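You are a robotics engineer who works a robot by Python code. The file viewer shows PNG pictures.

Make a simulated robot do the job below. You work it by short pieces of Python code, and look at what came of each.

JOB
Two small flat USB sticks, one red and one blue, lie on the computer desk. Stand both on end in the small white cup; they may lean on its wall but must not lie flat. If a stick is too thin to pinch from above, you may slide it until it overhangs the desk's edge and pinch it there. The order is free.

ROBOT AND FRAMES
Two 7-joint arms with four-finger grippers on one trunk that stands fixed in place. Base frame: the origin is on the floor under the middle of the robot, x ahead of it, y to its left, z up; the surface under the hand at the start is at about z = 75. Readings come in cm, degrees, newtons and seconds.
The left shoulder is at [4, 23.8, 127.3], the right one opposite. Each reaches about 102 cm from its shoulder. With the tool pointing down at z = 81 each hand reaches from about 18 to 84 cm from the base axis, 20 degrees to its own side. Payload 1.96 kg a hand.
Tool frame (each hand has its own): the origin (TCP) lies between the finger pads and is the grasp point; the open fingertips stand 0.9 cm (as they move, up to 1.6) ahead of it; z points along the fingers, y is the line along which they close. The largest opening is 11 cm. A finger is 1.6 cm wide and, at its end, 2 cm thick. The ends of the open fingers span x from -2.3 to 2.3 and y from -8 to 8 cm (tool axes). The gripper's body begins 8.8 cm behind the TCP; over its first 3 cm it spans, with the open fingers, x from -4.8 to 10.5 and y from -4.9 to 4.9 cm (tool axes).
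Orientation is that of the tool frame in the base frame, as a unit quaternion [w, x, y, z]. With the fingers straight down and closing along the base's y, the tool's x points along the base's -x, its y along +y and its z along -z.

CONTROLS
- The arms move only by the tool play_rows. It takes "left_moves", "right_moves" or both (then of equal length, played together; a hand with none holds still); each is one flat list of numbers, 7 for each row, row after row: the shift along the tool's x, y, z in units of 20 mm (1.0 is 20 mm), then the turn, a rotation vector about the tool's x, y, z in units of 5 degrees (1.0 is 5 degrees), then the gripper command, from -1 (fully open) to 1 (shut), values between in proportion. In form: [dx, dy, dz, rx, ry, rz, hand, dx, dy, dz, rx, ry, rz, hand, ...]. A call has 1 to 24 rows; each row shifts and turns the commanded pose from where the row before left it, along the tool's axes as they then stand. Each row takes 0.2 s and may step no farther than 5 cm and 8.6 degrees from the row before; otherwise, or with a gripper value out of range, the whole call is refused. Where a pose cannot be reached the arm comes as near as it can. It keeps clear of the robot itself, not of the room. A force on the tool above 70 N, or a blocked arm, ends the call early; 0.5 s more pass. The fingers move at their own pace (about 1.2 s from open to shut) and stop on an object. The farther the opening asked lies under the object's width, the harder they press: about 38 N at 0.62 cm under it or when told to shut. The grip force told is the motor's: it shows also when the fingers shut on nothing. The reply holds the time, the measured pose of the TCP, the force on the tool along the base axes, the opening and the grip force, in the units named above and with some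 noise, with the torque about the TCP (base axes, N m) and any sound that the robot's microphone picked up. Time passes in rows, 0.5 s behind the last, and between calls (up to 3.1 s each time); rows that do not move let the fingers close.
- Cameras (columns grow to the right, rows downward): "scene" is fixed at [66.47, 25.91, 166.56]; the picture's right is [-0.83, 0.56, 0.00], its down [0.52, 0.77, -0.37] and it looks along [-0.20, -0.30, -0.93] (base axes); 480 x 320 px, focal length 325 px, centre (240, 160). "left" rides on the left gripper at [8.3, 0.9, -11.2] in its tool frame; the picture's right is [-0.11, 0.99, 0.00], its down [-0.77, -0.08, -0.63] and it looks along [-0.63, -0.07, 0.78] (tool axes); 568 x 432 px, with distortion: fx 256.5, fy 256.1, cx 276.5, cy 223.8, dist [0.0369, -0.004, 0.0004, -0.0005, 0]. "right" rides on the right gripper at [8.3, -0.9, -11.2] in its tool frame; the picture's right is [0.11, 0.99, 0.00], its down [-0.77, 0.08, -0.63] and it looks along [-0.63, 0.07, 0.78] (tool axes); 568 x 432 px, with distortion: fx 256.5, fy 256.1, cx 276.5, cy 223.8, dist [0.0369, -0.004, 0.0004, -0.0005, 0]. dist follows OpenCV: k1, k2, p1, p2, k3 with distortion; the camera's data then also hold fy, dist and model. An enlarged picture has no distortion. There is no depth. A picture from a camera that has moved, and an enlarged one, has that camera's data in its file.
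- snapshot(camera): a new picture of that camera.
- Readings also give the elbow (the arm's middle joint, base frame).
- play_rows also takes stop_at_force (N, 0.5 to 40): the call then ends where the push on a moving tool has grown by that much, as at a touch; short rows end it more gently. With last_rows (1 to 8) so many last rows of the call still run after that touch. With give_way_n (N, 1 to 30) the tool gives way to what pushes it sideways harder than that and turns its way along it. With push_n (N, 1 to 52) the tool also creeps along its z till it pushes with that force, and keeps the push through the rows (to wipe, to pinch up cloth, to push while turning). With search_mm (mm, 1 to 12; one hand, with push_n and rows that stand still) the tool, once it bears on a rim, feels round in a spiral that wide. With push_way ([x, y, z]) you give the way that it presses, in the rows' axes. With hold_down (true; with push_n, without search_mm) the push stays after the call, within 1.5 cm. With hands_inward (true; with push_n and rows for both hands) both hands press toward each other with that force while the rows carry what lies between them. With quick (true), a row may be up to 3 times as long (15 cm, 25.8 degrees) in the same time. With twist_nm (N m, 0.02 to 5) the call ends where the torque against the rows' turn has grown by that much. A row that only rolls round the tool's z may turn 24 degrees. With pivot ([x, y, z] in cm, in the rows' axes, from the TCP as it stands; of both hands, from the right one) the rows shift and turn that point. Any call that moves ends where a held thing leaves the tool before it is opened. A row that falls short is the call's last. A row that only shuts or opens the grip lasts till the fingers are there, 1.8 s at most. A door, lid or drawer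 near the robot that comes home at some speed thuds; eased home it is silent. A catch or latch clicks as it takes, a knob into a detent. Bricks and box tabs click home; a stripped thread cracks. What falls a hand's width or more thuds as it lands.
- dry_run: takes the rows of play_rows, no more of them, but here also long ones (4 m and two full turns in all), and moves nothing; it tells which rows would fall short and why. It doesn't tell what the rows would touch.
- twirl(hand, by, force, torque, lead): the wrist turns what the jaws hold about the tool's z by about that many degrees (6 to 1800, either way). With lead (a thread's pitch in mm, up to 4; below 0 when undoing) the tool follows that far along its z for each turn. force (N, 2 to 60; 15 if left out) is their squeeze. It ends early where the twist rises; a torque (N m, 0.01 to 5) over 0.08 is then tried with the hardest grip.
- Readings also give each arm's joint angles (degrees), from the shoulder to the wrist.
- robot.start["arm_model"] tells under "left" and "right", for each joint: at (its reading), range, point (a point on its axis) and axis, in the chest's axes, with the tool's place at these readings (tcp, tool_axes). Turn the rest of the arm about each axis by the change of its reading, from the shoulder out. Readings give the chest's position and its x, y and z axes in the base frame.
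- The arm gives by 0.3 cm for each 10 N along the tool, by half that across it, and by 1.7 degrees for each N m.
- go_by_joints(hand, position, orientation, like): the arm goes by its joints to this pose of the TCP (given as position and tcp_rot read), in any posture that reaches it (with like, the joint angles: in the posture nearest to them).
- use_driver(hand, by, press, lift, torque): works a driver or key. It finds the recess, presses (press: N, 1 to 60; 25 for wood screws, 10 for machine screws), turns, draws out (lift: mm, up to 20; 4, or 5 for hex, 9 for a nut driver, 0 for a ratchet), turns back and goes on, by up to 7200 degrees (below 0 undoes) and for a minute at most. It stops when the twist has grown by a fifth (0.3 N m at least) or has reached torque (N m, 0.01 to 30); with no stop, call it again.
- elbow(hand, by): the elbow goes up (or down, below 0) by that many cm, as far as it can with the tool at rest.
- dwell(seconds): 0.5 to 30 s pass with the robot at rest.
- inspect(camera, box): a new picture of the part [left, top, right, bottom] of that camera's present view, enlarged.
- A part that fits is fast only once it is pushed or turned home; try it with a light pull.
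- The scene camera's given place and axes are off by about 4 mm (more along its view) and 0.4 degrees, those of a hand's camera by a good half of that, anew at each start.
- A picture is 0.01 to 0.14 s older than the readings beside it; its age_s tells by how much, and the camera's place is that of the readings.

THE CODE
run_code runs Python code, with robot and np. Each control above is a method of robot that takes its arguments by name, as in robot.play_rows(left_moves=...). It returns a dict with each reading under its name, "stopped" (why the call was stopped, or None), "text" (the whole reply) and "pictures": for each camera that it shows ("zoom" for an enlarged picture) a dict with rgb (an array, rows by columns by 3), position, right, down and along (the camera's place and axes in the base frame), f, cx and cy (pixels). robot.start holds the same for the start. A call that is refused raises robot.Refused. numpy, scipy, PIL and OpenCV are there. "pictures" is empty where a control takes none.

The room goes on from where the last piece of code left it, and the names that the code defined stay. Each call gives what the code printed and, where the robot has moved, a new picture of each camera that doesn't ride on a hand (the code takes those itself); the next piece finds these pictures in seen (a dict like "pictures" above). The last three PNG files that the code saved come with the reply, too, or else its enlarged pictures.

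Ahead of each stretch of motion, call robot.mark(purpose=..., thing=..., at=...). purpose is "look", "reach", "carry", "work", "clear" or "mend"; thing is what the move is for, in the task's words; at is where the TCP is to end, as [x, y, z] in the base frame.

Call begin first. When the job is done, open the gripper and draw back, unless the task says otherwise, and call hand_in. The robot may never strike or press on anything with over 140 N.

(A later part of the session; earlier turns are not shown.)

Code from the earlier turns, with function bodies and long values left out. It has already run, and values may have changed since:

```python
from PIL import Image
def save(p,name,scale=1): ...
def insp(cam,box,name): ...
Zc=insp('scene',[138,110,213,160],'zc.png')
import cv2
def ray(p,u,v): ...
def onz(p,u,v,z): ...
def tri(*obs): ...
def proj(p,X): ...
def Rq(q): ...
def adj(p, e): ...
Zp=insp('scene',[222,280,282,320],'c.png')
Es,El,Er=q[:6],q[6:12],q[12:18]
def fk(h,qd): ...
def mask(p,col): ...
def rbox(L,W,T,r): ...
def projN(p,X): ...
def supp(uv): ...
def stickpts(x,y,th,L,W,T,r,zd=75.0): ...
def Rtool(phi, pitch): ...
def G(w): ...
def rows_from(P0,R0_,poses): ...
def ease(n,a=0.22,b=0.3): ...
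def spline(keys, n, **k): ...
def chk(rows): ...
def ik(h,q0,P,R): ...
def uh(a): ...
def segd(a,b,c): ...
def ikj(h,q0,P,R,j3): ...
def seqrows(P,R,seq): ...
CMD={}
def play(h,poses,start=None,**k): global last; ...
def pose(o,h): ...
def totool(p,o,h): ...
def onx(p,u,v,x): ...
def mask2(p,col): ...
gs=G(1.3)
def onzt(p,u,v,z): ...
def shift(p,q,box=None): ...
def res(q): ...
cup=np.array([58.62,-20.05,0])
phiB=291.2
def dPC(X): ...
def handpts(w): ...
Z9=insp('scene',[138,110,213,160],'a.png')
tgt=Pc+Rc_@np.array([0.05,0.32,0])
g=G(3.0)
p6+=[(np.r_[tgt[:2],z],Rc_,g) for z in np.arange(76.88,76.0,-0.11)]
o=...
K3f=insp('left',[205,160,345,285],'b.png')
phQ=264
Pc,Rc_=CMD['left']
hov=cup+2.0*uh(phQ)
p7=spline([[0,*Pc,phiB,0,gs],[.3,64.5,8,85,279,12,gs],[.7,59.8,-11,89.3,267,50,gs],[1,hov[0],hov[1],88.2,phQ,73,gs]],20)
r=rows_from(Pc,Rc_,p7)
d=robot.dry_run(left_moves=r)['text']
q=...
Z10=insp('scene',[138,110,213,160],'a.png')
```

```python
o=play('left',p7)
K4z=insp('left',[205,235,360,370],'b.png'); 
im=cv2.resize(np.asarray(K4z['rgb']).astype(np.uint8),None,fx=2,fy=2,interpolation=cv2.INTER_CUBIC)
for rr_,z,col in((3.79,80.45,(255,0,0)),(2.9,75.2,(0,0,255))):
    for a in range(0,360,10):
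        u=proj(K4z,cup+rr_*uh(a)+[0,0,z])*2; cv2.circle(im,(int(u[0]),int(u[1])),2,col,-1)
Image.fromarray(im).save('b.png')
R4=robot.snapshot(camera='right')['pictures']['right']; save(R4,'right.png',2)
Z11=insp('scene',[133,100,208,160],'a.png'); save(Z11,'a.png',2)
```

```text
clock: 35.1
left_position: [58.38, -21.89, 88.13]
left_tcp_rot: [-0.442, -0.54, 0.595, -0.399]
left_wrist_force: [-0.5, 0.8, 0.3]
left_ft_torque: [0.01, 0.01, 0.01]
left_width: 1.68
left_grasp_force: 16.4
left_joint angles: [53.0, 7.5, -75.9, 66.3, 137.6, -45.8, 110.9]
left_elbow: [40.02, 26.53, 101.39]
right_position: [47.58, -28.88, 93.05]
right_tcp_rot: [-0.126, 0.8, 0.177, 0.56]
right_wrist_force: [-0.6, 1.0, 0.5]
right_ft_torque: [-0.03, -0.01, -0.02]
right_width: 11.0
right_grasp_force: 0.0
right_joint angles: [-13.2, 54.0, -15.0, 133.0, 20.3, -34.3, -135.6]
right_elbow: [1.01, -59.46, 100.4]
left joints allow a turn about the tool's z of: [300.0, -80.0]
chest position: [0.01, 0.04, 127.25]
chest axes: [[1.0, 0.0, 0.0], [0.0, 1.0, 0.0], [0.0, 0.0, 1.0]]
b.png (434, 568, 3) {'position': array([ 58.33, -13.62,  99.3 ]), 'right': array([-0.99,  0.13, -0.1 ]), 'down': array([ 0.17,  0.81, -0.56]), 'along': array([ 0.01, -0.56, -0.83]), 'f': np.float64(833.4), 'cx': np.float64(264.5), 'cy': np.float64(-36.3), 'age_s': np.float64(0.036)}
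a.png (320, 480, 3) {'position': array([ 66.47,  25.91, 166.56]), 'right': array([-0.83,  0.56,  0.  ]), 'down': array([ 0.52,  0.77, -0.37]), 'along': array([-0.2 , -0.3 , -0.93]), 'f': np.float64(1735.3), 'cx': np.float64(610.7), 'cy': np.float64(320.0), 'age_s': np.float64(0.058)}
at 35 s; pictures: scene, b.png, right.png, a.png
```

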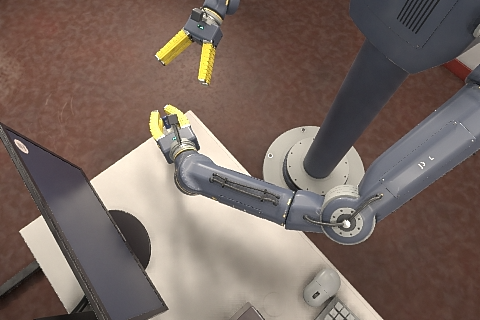

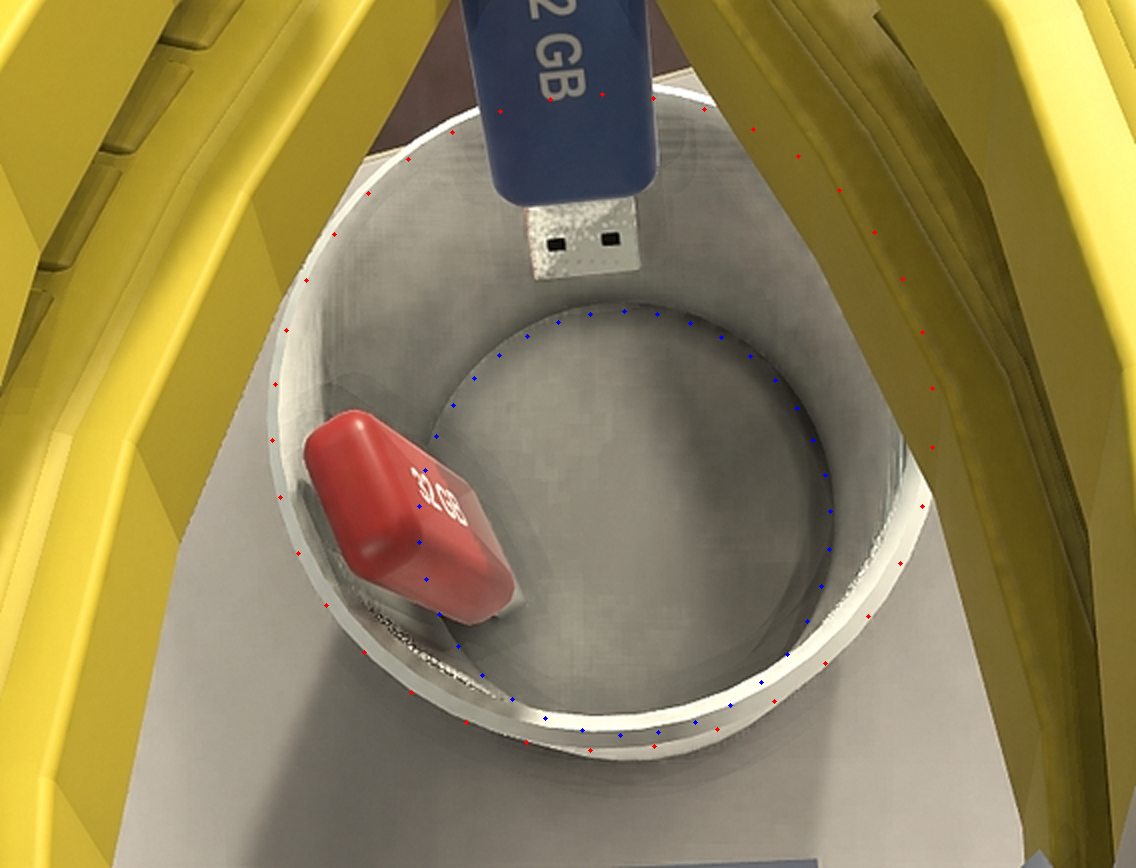

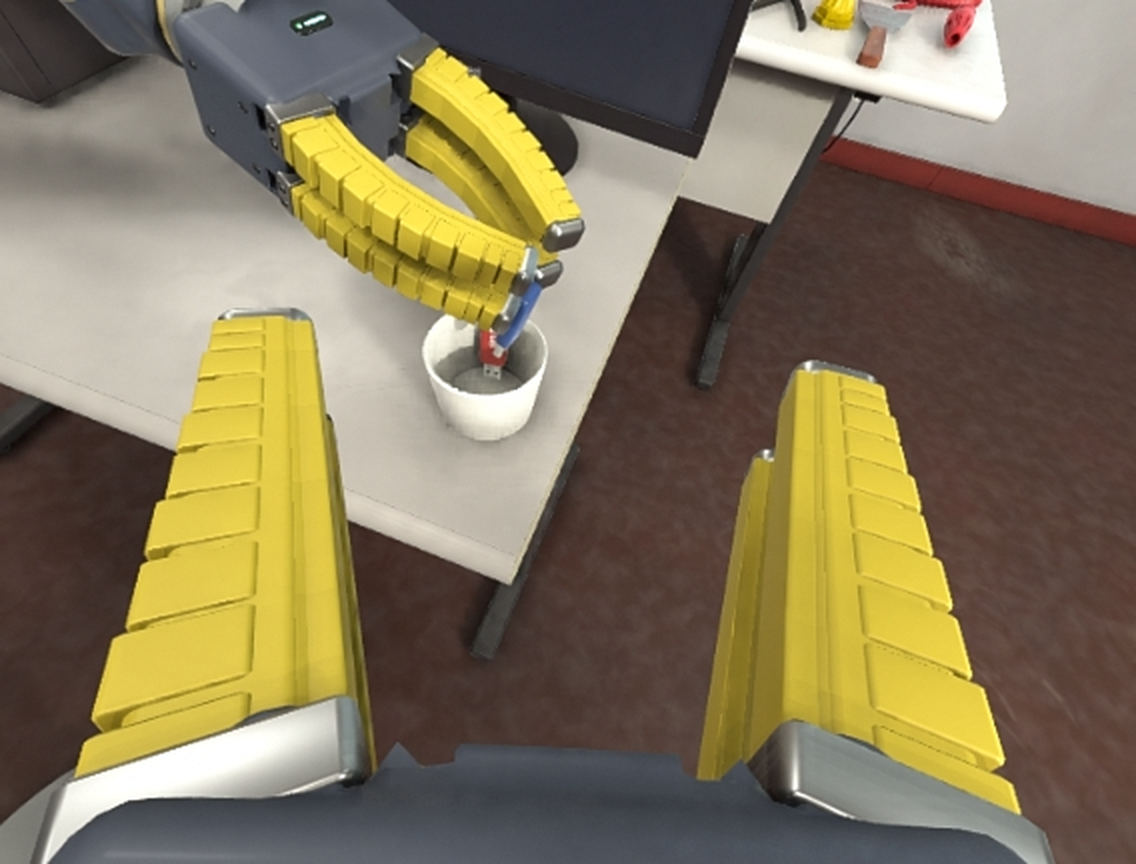

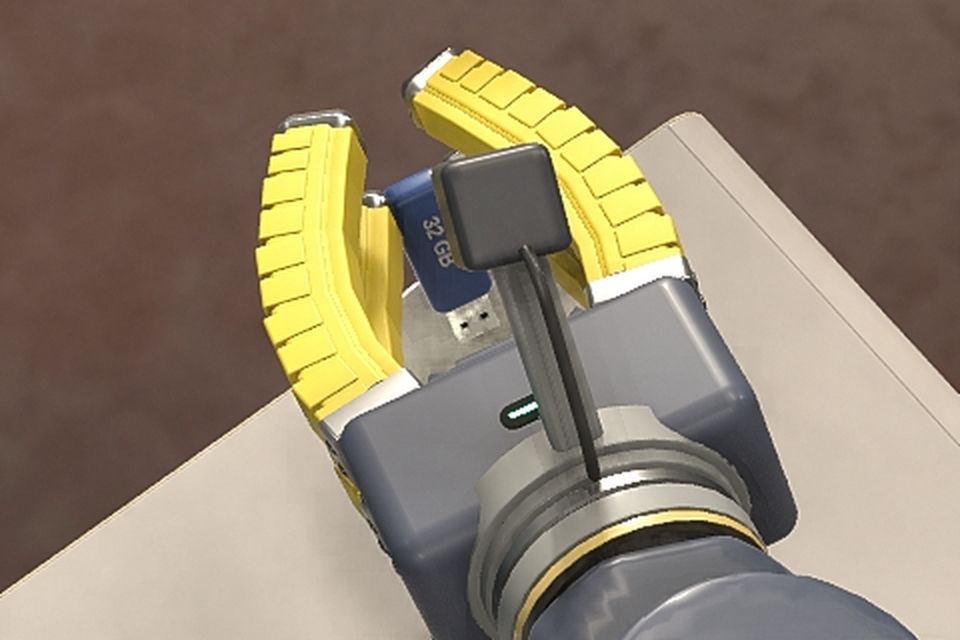

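```python
P,R=pose(o,'left'); T=totool(K4z,o,'left')
a,b=onzt(T,535/2,280/2,.72),onzt(T,640/2,269/2,.72); m=(a+b)/2; print('plug',m,np.linalg.norm(a-b),'h',(P+R@m-cup)@uh(phQ),'lat',(P+R@m-cup)@uh(phQ+90),'TCP h',(P-cup)@uh(phQ))
Pc,Rc_=CMD['left']; off=Pc-P
tg=cup+2.4*uh(phQ)+[0,0,83.4]+off; print(tg)
p8=[(Pc+(tg-Pc)*a,Rc_,gs) for a in(.08,.19,.3,.41,.52,.63,.73,.82,.89,.94,.975,1)]
d=robot.dry_run(left_moves=rows_from(Pc,Rc_,p8))['text']; print(d)
if 'every row' in d:
    o=play('left',p8,stop_at_force=3)
    K5z=insp('left',[190,170,380,345],'b.png'); save(K5z,'b.png',2)
    R5z=insp('right',[195,125,300,230],'a.png'); save(R5z,'a.png',2)
```

```text
plug [-6.2  -0.03  0.72] 1.1652664940225732 h 0.739344970943958 lat -0.04077343629327806 TCP h 1.855007118661859
[ 58.4  -22.59  83.47]
every row is in reach
clock: 37.8
left_position: [58.46, -22.56, 83.55]
left_tcp_rot: [-0.442, -0.54, 0.596, -0.399]
left_wrist_force: [-0.3, 0.2, -0.4]
left_ft_torque: [0.0, -0.01, 0.01]
left_width: 1.68
left_grasp_force: 15.9
left_joint angles: [49.6, 4.0, -74.1, 57.6, 140.5, -49.7, 103.8]
left_elbow: [38.64, 23.79, 99.51]
right_position: [47.59, -28.88, 93.04]
right_tcp_rot: [-0.126, 0.8, 0.177, 0.56]
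right_wrist_force: [-1.6, -0.3, -0.8]
right_ft_torque: [0.01, -0.03, -0.01]
right_width: 11.0
right_grasp_force: 0.0
right_joint angles: [-13.2, 54.0, -15.1, 133.0, 20.3, -34.3, -135.6]
right_elbow: [1.01, -59.46, 100.4]
left joints allow a turn about the tool's z of: [290.0, -80.0]
chest position: [0.01, 0.04, 127.25]
chest axes: [[1.0, 0.0, 0.0], [0.0, 1.0, 0.0], [0.0, 0.0, 1.0]]
b.png (434, 568, 3) {'position': array([ 58.5 , -14.22,  94.54]), 'right': array([-0.99,  0.13, -0.1 ]), 'down': array([ 0.17,  0.81, -0.56]), 'along': array([ 0.01, -0.56, -0.83]), 'f': np.float64(639.2), 'cx': np.float64(262.9), 'cy': np.float64(134.0), 'age_s': np.float64(0.041)}
a.png (434, 568, 3) {'position': array([ 40.28, -31.34, 104.78]), 'right': array([ 0.45, -0.89,  0.1 ]), 'down': array([-0.74, -0.43, -0.51]), 'along': array([ 0.49,  0.16, -0.85]), 'f': np.float64(1063.5), 'cx': np.float64(403.5), 'cy': np.float64(408.1), 'age_s': np.float64(0.028)}
at 38 s; pictures: scene, b.png, a.png
```

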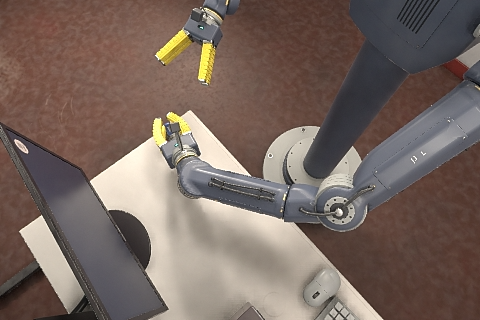

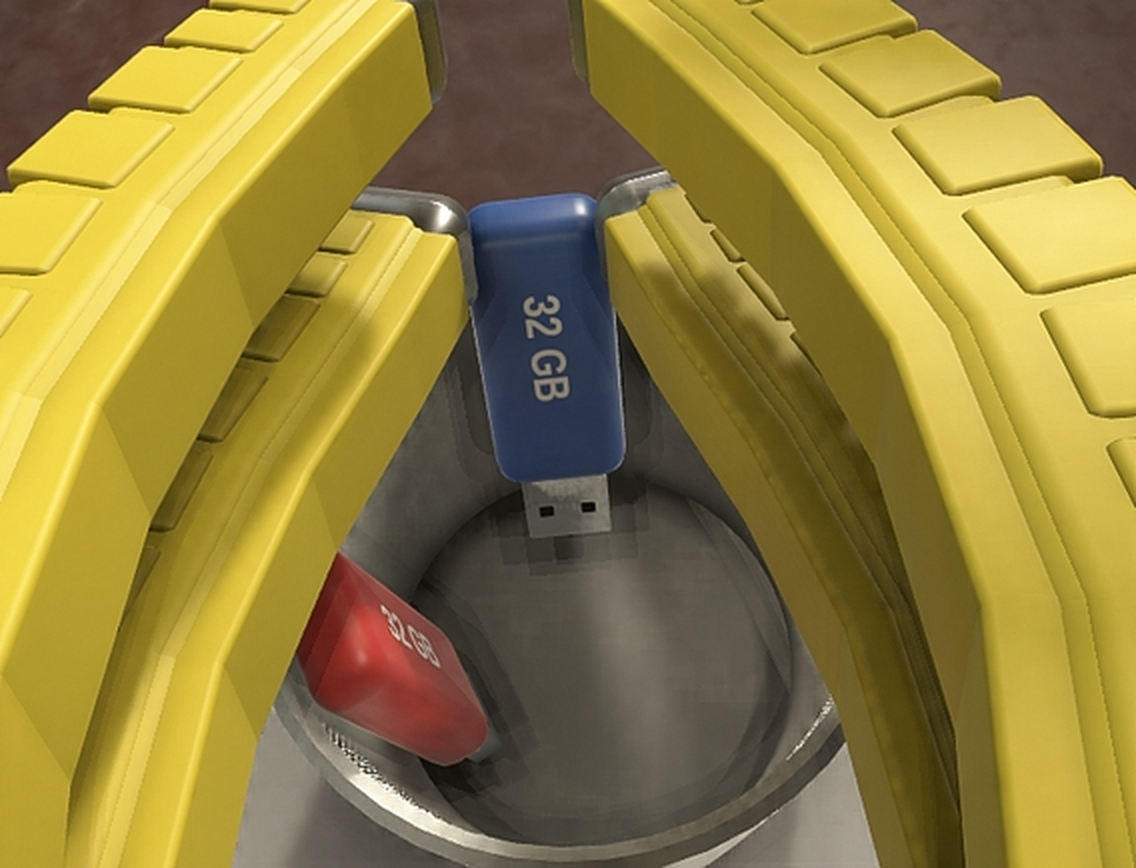

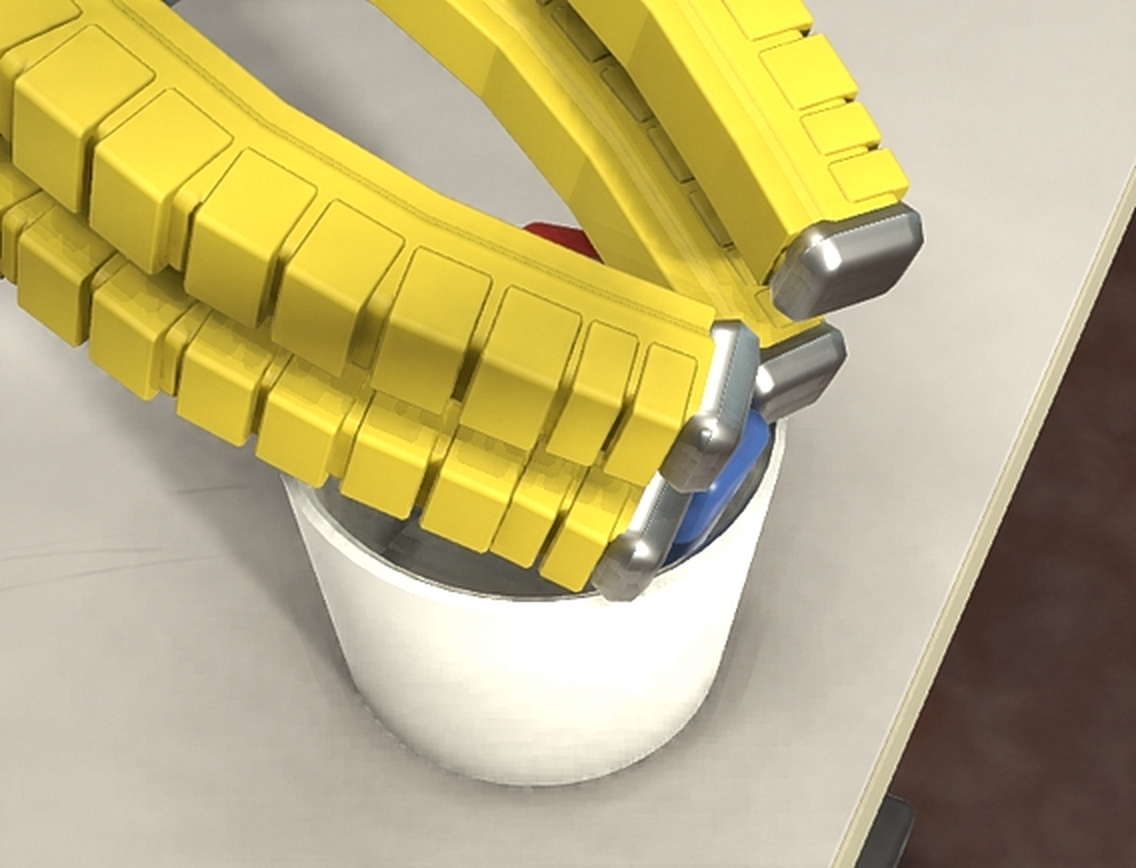

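```python
Pc,Rc_=CMD['left']
robot.mark(purpose='clear',thing='blue USB stick',at=[55,-7,95])
o=play('left',[(Pc,Rc_,G(3.4))]*2)
K6z=insp('left',[190,170,380,345],'b.png'); save(K6z,'b.png',2)
R6z=insp('right',[195,125,300,230],'a.png'); save(R6z,'a.png',2)
```

```text
clock: 38.8
left_position: [58.45, -22.56, 83.55]
left_tcp_rot: [-0.441, -0.54, 0.595, -0.399]
left_wrist_force: [0.8, 0.5, -1.3]
left_mean force: [0.15, -0.09, -0.27]
left_ft_torque: [0.01, -0.02, 0.01]
left_width: 3.46
left_grasp_force: 3.3
left_joint angles: [49.6, 4.0, -74.1, 57.6, 140.5, -49.6, 103.8]
left_elbow: [38.64, 23.79, 99.51]
right_position: [47.58, -28.89, 93.04]
right_tcp_rot: [-0.126, 0.8, 0.177, 0.56]
right_wrist_force: [0.6, -0.9, -0.5]
right_mean force: [-0.06, 0.03, 0.33]
right_ft_torque: [-0.01, 0.01, 0.0]
right_width: 11.0
right_grasp_force: 0.1
right_joint angles: [-13.2, 54.0, -15.1, 133.0, 20.3, -34.3, -135.6]
right_elbow: [1.01, -59.46, 100.4]
left joints allow a turn about the tool's z of: [290.0, -80.0]
chest position: [0.01, 0.04, 127.25]
chest axes: [[1.0, 0.0, 0.0], [0.0, 1.0, 0.0], [0.0, 0.0, 1.0]]
b.png (434, 568, 3) {'position': array([ 58.5 , -14.23,  94.54]), 'right': array([-0.99,  0.13, -0.1 ]), 'down': array([ 0.17,  0.81, -0.56]), 'along': array([ 0.01, -0.56, -0.83]), 'f': np.float64(639.2), 'cx': np.float64(262.9), 'cy': np.float64(134.0), 'age_s': np.float64(0.036)}
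a.png (434, 568, 3) {'position': array([ 40.28, -31.34, 104.78]), 'right': array([ 0.45, -0.89,  0.1 ]), 'down': array([-0.74, -0.43, -0.51]), 'along': array([ 0.49,  0.16, -0.85]), 'f': np.float64(1063.5), 'cx': np.float64(403.5), 'cy': np.float64(408.1), 'age_s': np.float64(0.023)}
at 39 s; pictures: scene, b.png, a.png
```

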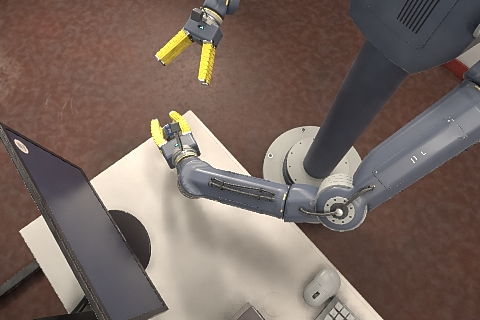

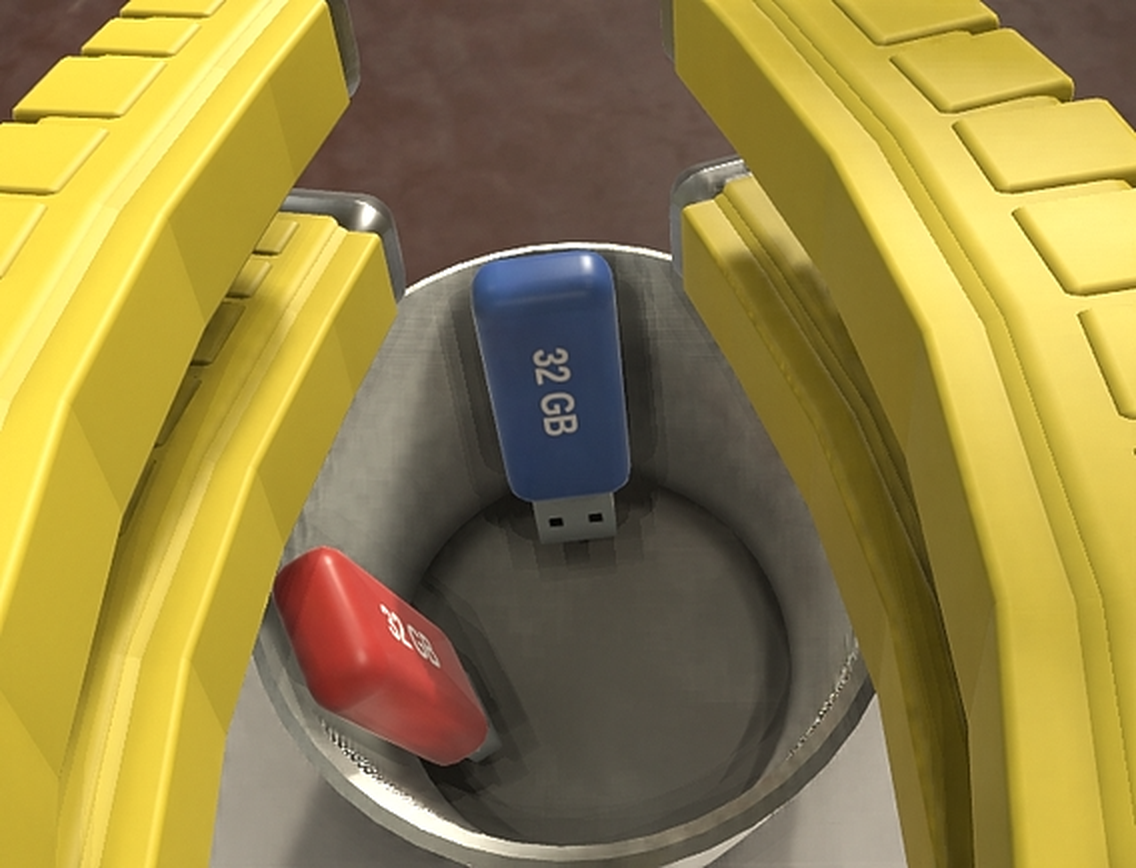

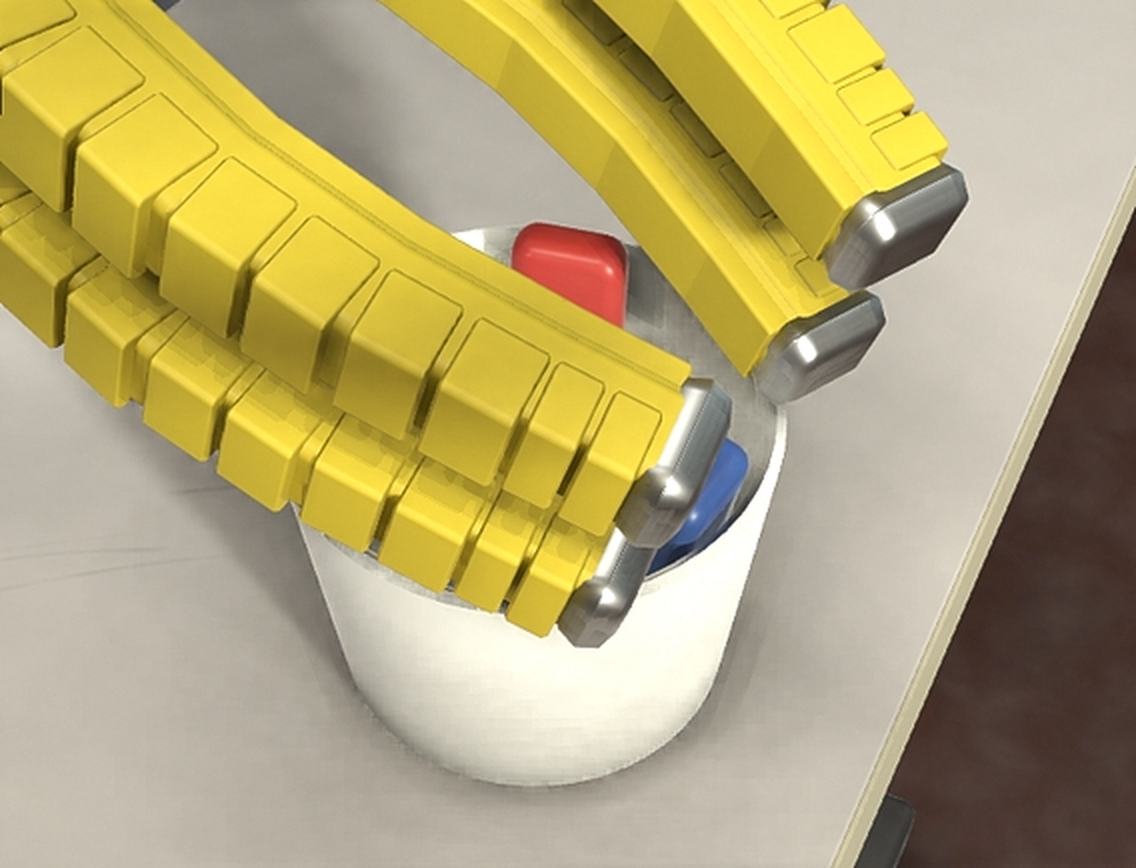

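```python
Pc,Rc_=CMD['left']
p9=spline([[0,*Pc,phQ,73,G(3.4)],[.25,Pc[0],Pc[1]+.8,87.5,phQ,73,G(3.4)],[1,55,-7,95,phQ,68,-1]],12)
r=rows_from(Pc,Rc_,p9); chk(r); d=robot.dry_run(left_moves=r)['text']; print(d)
q=np.array(o['left_joint angles'])
for j3 in(-100,-75,-50):
    qq,c=ikj('left',q,p9[-1][0],p9[-1][1],j3); J=fk('left',qq)[2]; print(dPC(np.linspace(J[4],J[5],30)))
if 'every row' in d:
    o=play('left',p9)
    R7z=insp('right',[195,135,300,230],'b.png'); save(R7z,'b.png',2)
    Z12=insp('scene',[138,110,213,160],'a.png'); save(Z12,'a.png',2)
    Sf=robot.snapshot(camera='scene')['pictures']['scene']; save(Sf,'scene.png',3)
```

```text
12 rows, max step 2.915774082330437 cm 0.9759130931122507 deg
every row is in reach
15.544753231172669
15.665339625870804
16.93238885275675
clock: 41.6
left_position: [54.6, -6.8, 94.9]
left_tcp_rot: [-0.416, -0.554, 0.615, -0.376]
left_wrist_force: [0.5, 0.4, -0.5]
left_ft_torque: [-0.03, 0.0, 0.01]
left_width: 11.0
left_grasp_force: 0.0
left_joint angles: [61.1, 30.3, -82.8, 94.0, 135.0, -40.9, 122.6]
left_elbow: [38.95, 43.29, 108.28]
right_position: [47.57, -28.87, 93.05]
right_tcp_rot: [-0.126, 0.8, 0.177, 0.56]
right_wrist_force: [0.2, -0.3, -0.5]
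right_ft_torque: [-0.02, -0.04, -0.04]
right_width: 11.0
right_grasp_force: 0.1
right_joint angles: [-13.2, 54.0, -15.1, 133.0, 20.3, -34.3, -135.6]
right_elbow: [1.01, -59.46, 100.4]
left joints allow a turn about the tool's z of: [330.0, -70.0]
chest position: [-0.0, 0.05, 127.25]
chest axes: [[1.0, 0.0, 0.0001], [0.0, 1.0, -0.0001], [-0.0001, 0.0001, 1.0]]
b.png (434, 568, 3) {'position': array([ 40.27, -31.33, 104.78]), 'right': array([ 0.45, -0.89,  0.1 ]), 'down': array([-0.74, -0.44, -0.51]), 'along': array([ 0.49,  0.16, -0.85]), 'f': np.float64(1174.9), 'cx': np.float64(416.1), 'cy': np.float64(405.4), 'age_s': np.float64(0.045)}
a.png (320, 480, 3) {'position': array([ 66.47,  25.91, 166.56]), 'right': array([-0.83,  0.56,  0.  ]), 'down': array([ 0.52,  0.77, -0.37]), 'along': array([-0.2 , -0.3 , -0.93]), 'f': np.float64(2082.3), 'cx': np.float64(652.8), 'cy': np.float64(320.0), 'age_s': np.float64(0.113)}
at 42 s; pictures: scene, b.png, a.png, scene.png
```

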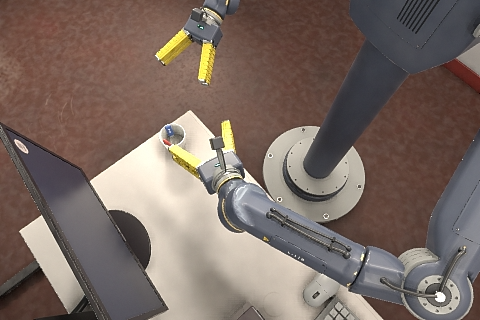

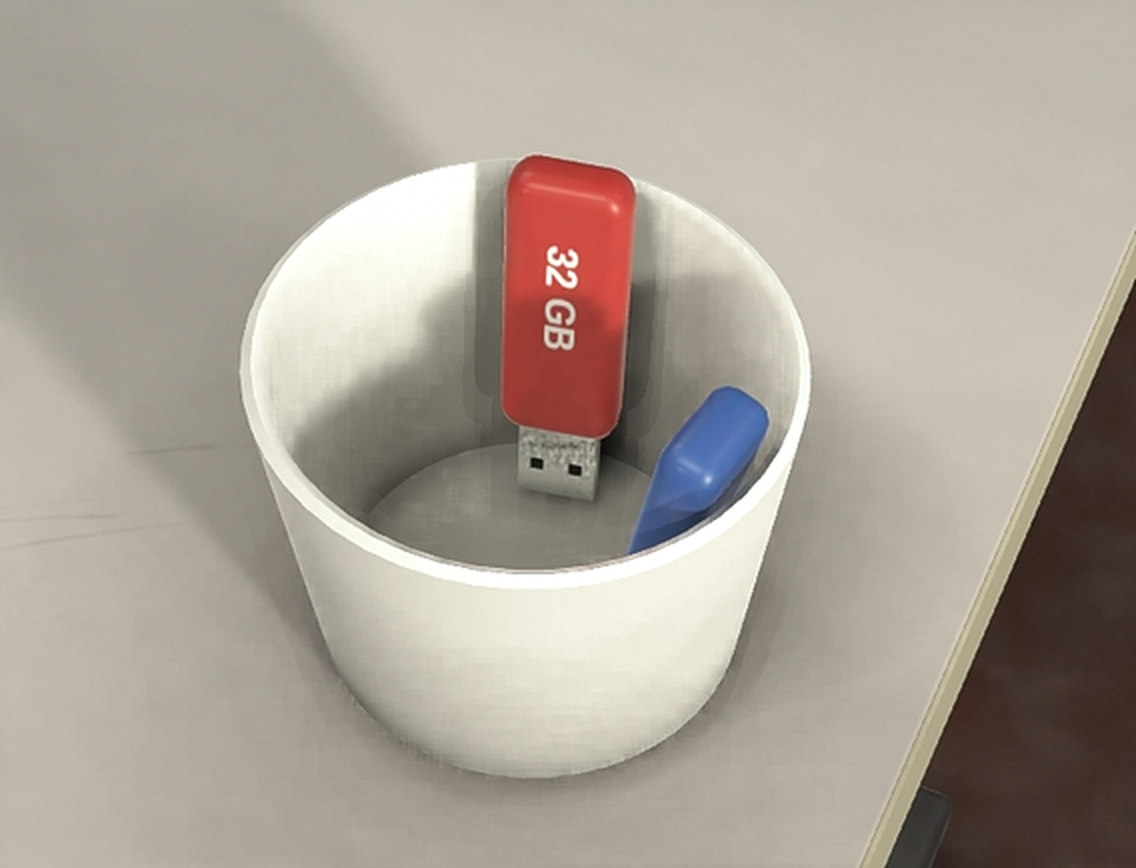

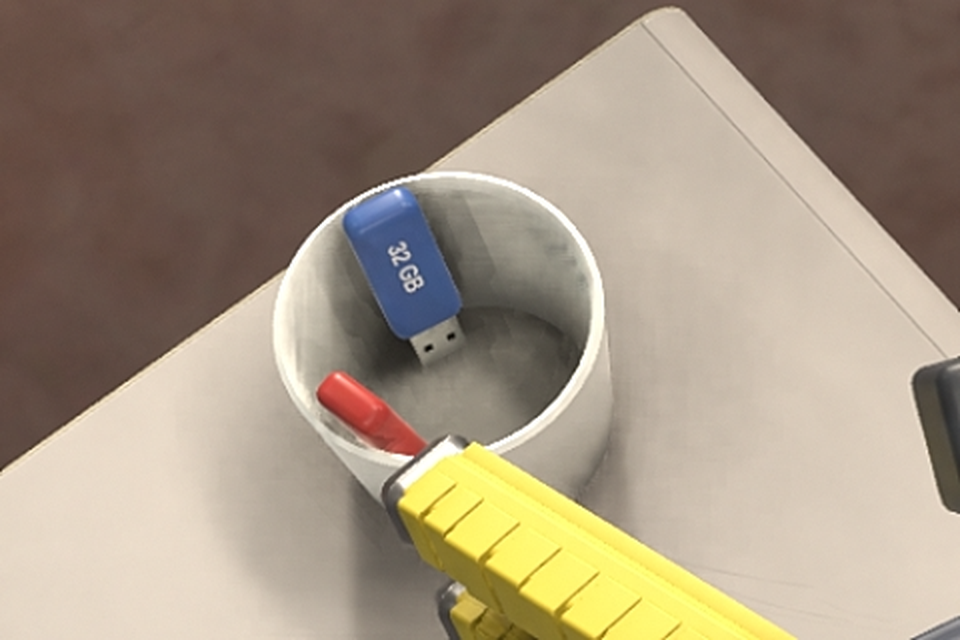

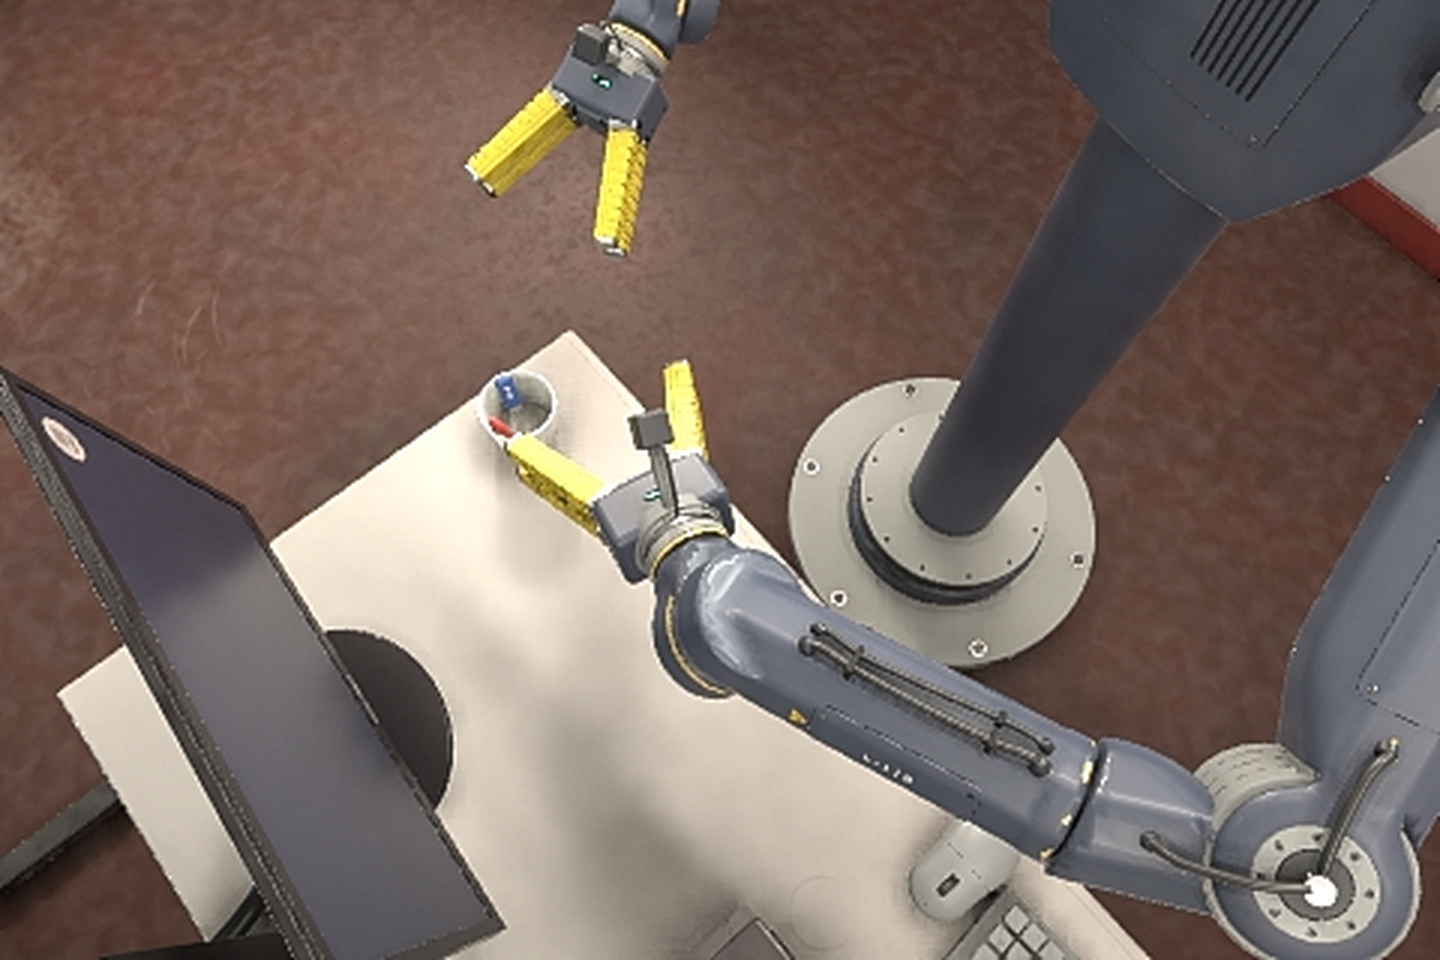

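```python
robot.dwell(seconds=3)
Z13=insp('scene',[138,110,213,160],'a.png'); R8z=insp('right',[195,135,300,230],'b.png')
print('blue',shift(Z12,Z13,(165,88,238,188)),'red',shift(R7z,R8z,(245,72,325,255)),'cup vs start',shift(Zc,Z13,(230,80,315,200)),'PC',shift(Zp,insp('scene',[222,280,282,320],'c.png'),(150,165,320,300)))
aZ=adj(Z13,Es)
for nm,top,foot in(('red',tri((R8z,572/2,180/2),(aZ,352/2,400/2))[0],onz(R8z,556/2,495/2,75.25)),('blue',tri((R8z,718/2,440/2),(aZ,379/2,207/2))[0],onz(aZ,443/2,356/2,75.25))):
    v=top-foot; print(nm,top,foot,'lean %.0f deg'%np.degrees(np.arccos(v[2]/np.linalg.norm(v))))
```

```text
a.png (320, 480, 3) {'position': array([ 66.47,  25.91, 166.56]), 'right': array([-0.83,  0.56,  0.  ]), 'down': array([ 0.52,  0.77, -0.37]), 'along': array([-0.2 , -0.3 , -0.93]), 'f': np.float64(2082.3), 'cx': np.float64(652.8), 'cy': np.float64(320.0), 'age_s': np.float64(0.101)}
b.png (434, 568, 3) {'position': array([ 40.27, -31.34, 104.78]), 'right': array([ 0.45, -0.89,  0.1 ]), 'down': array([-0.74, -0.43, -0.51]), 'along': array([ 0.49,  0.16, -0.85]), 'f': np.float64(1174.9), 'cx': np.float64(416.1), 'cy': np.float64(405.4), 'age_s': np.float64(0.032)}
c.png (320, 480, 3) {'position': array([ 66.47,  25.91, 166.56]), 'right': array([-0.83,  0.56,  0.  ]), 'down': array([ 0.52,  0.77, -0.37]), 'along': array([-0.2 , -0.3 , -0.93]), 'f': np.float64(2602.9), 'cx': np.float64(144.0), 'cy': np.float64(-960.0), 'age_s': np.float64(0.101)}
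blue (0, 0, 1.0) red (0, 0, 0.98) cup vs start (-1, 0, 0.97) PC (-112, -111, 0.81)
red [ 61.51 -19.02  80.74] [ 60.33 -19.47  75.25] lean 13 deg
blue [ 58.55 -22.99  80.66] [ 58.79 -21.66  75.25] lean 14 deg
at 45 s; pictures: scene, a.png, b.png, c.png
```

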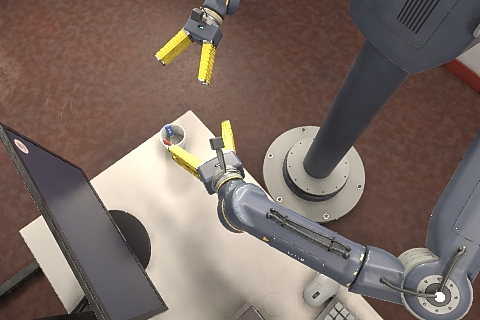

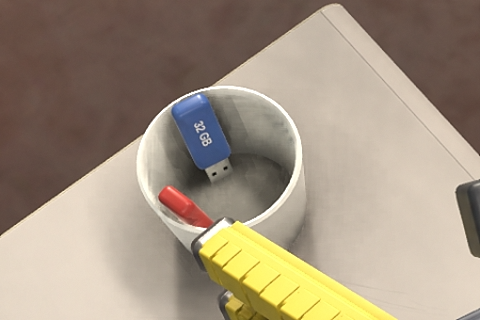

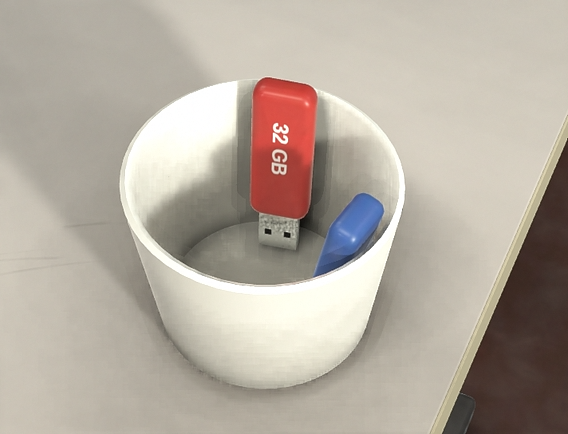

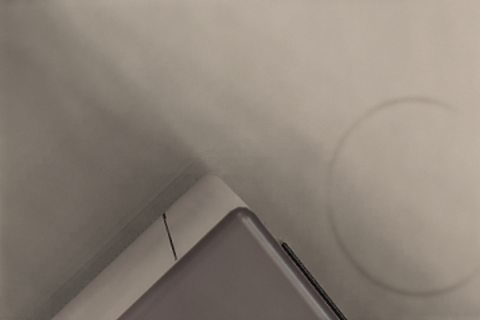

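Request:
hand_in()

```text
Handed in.
```

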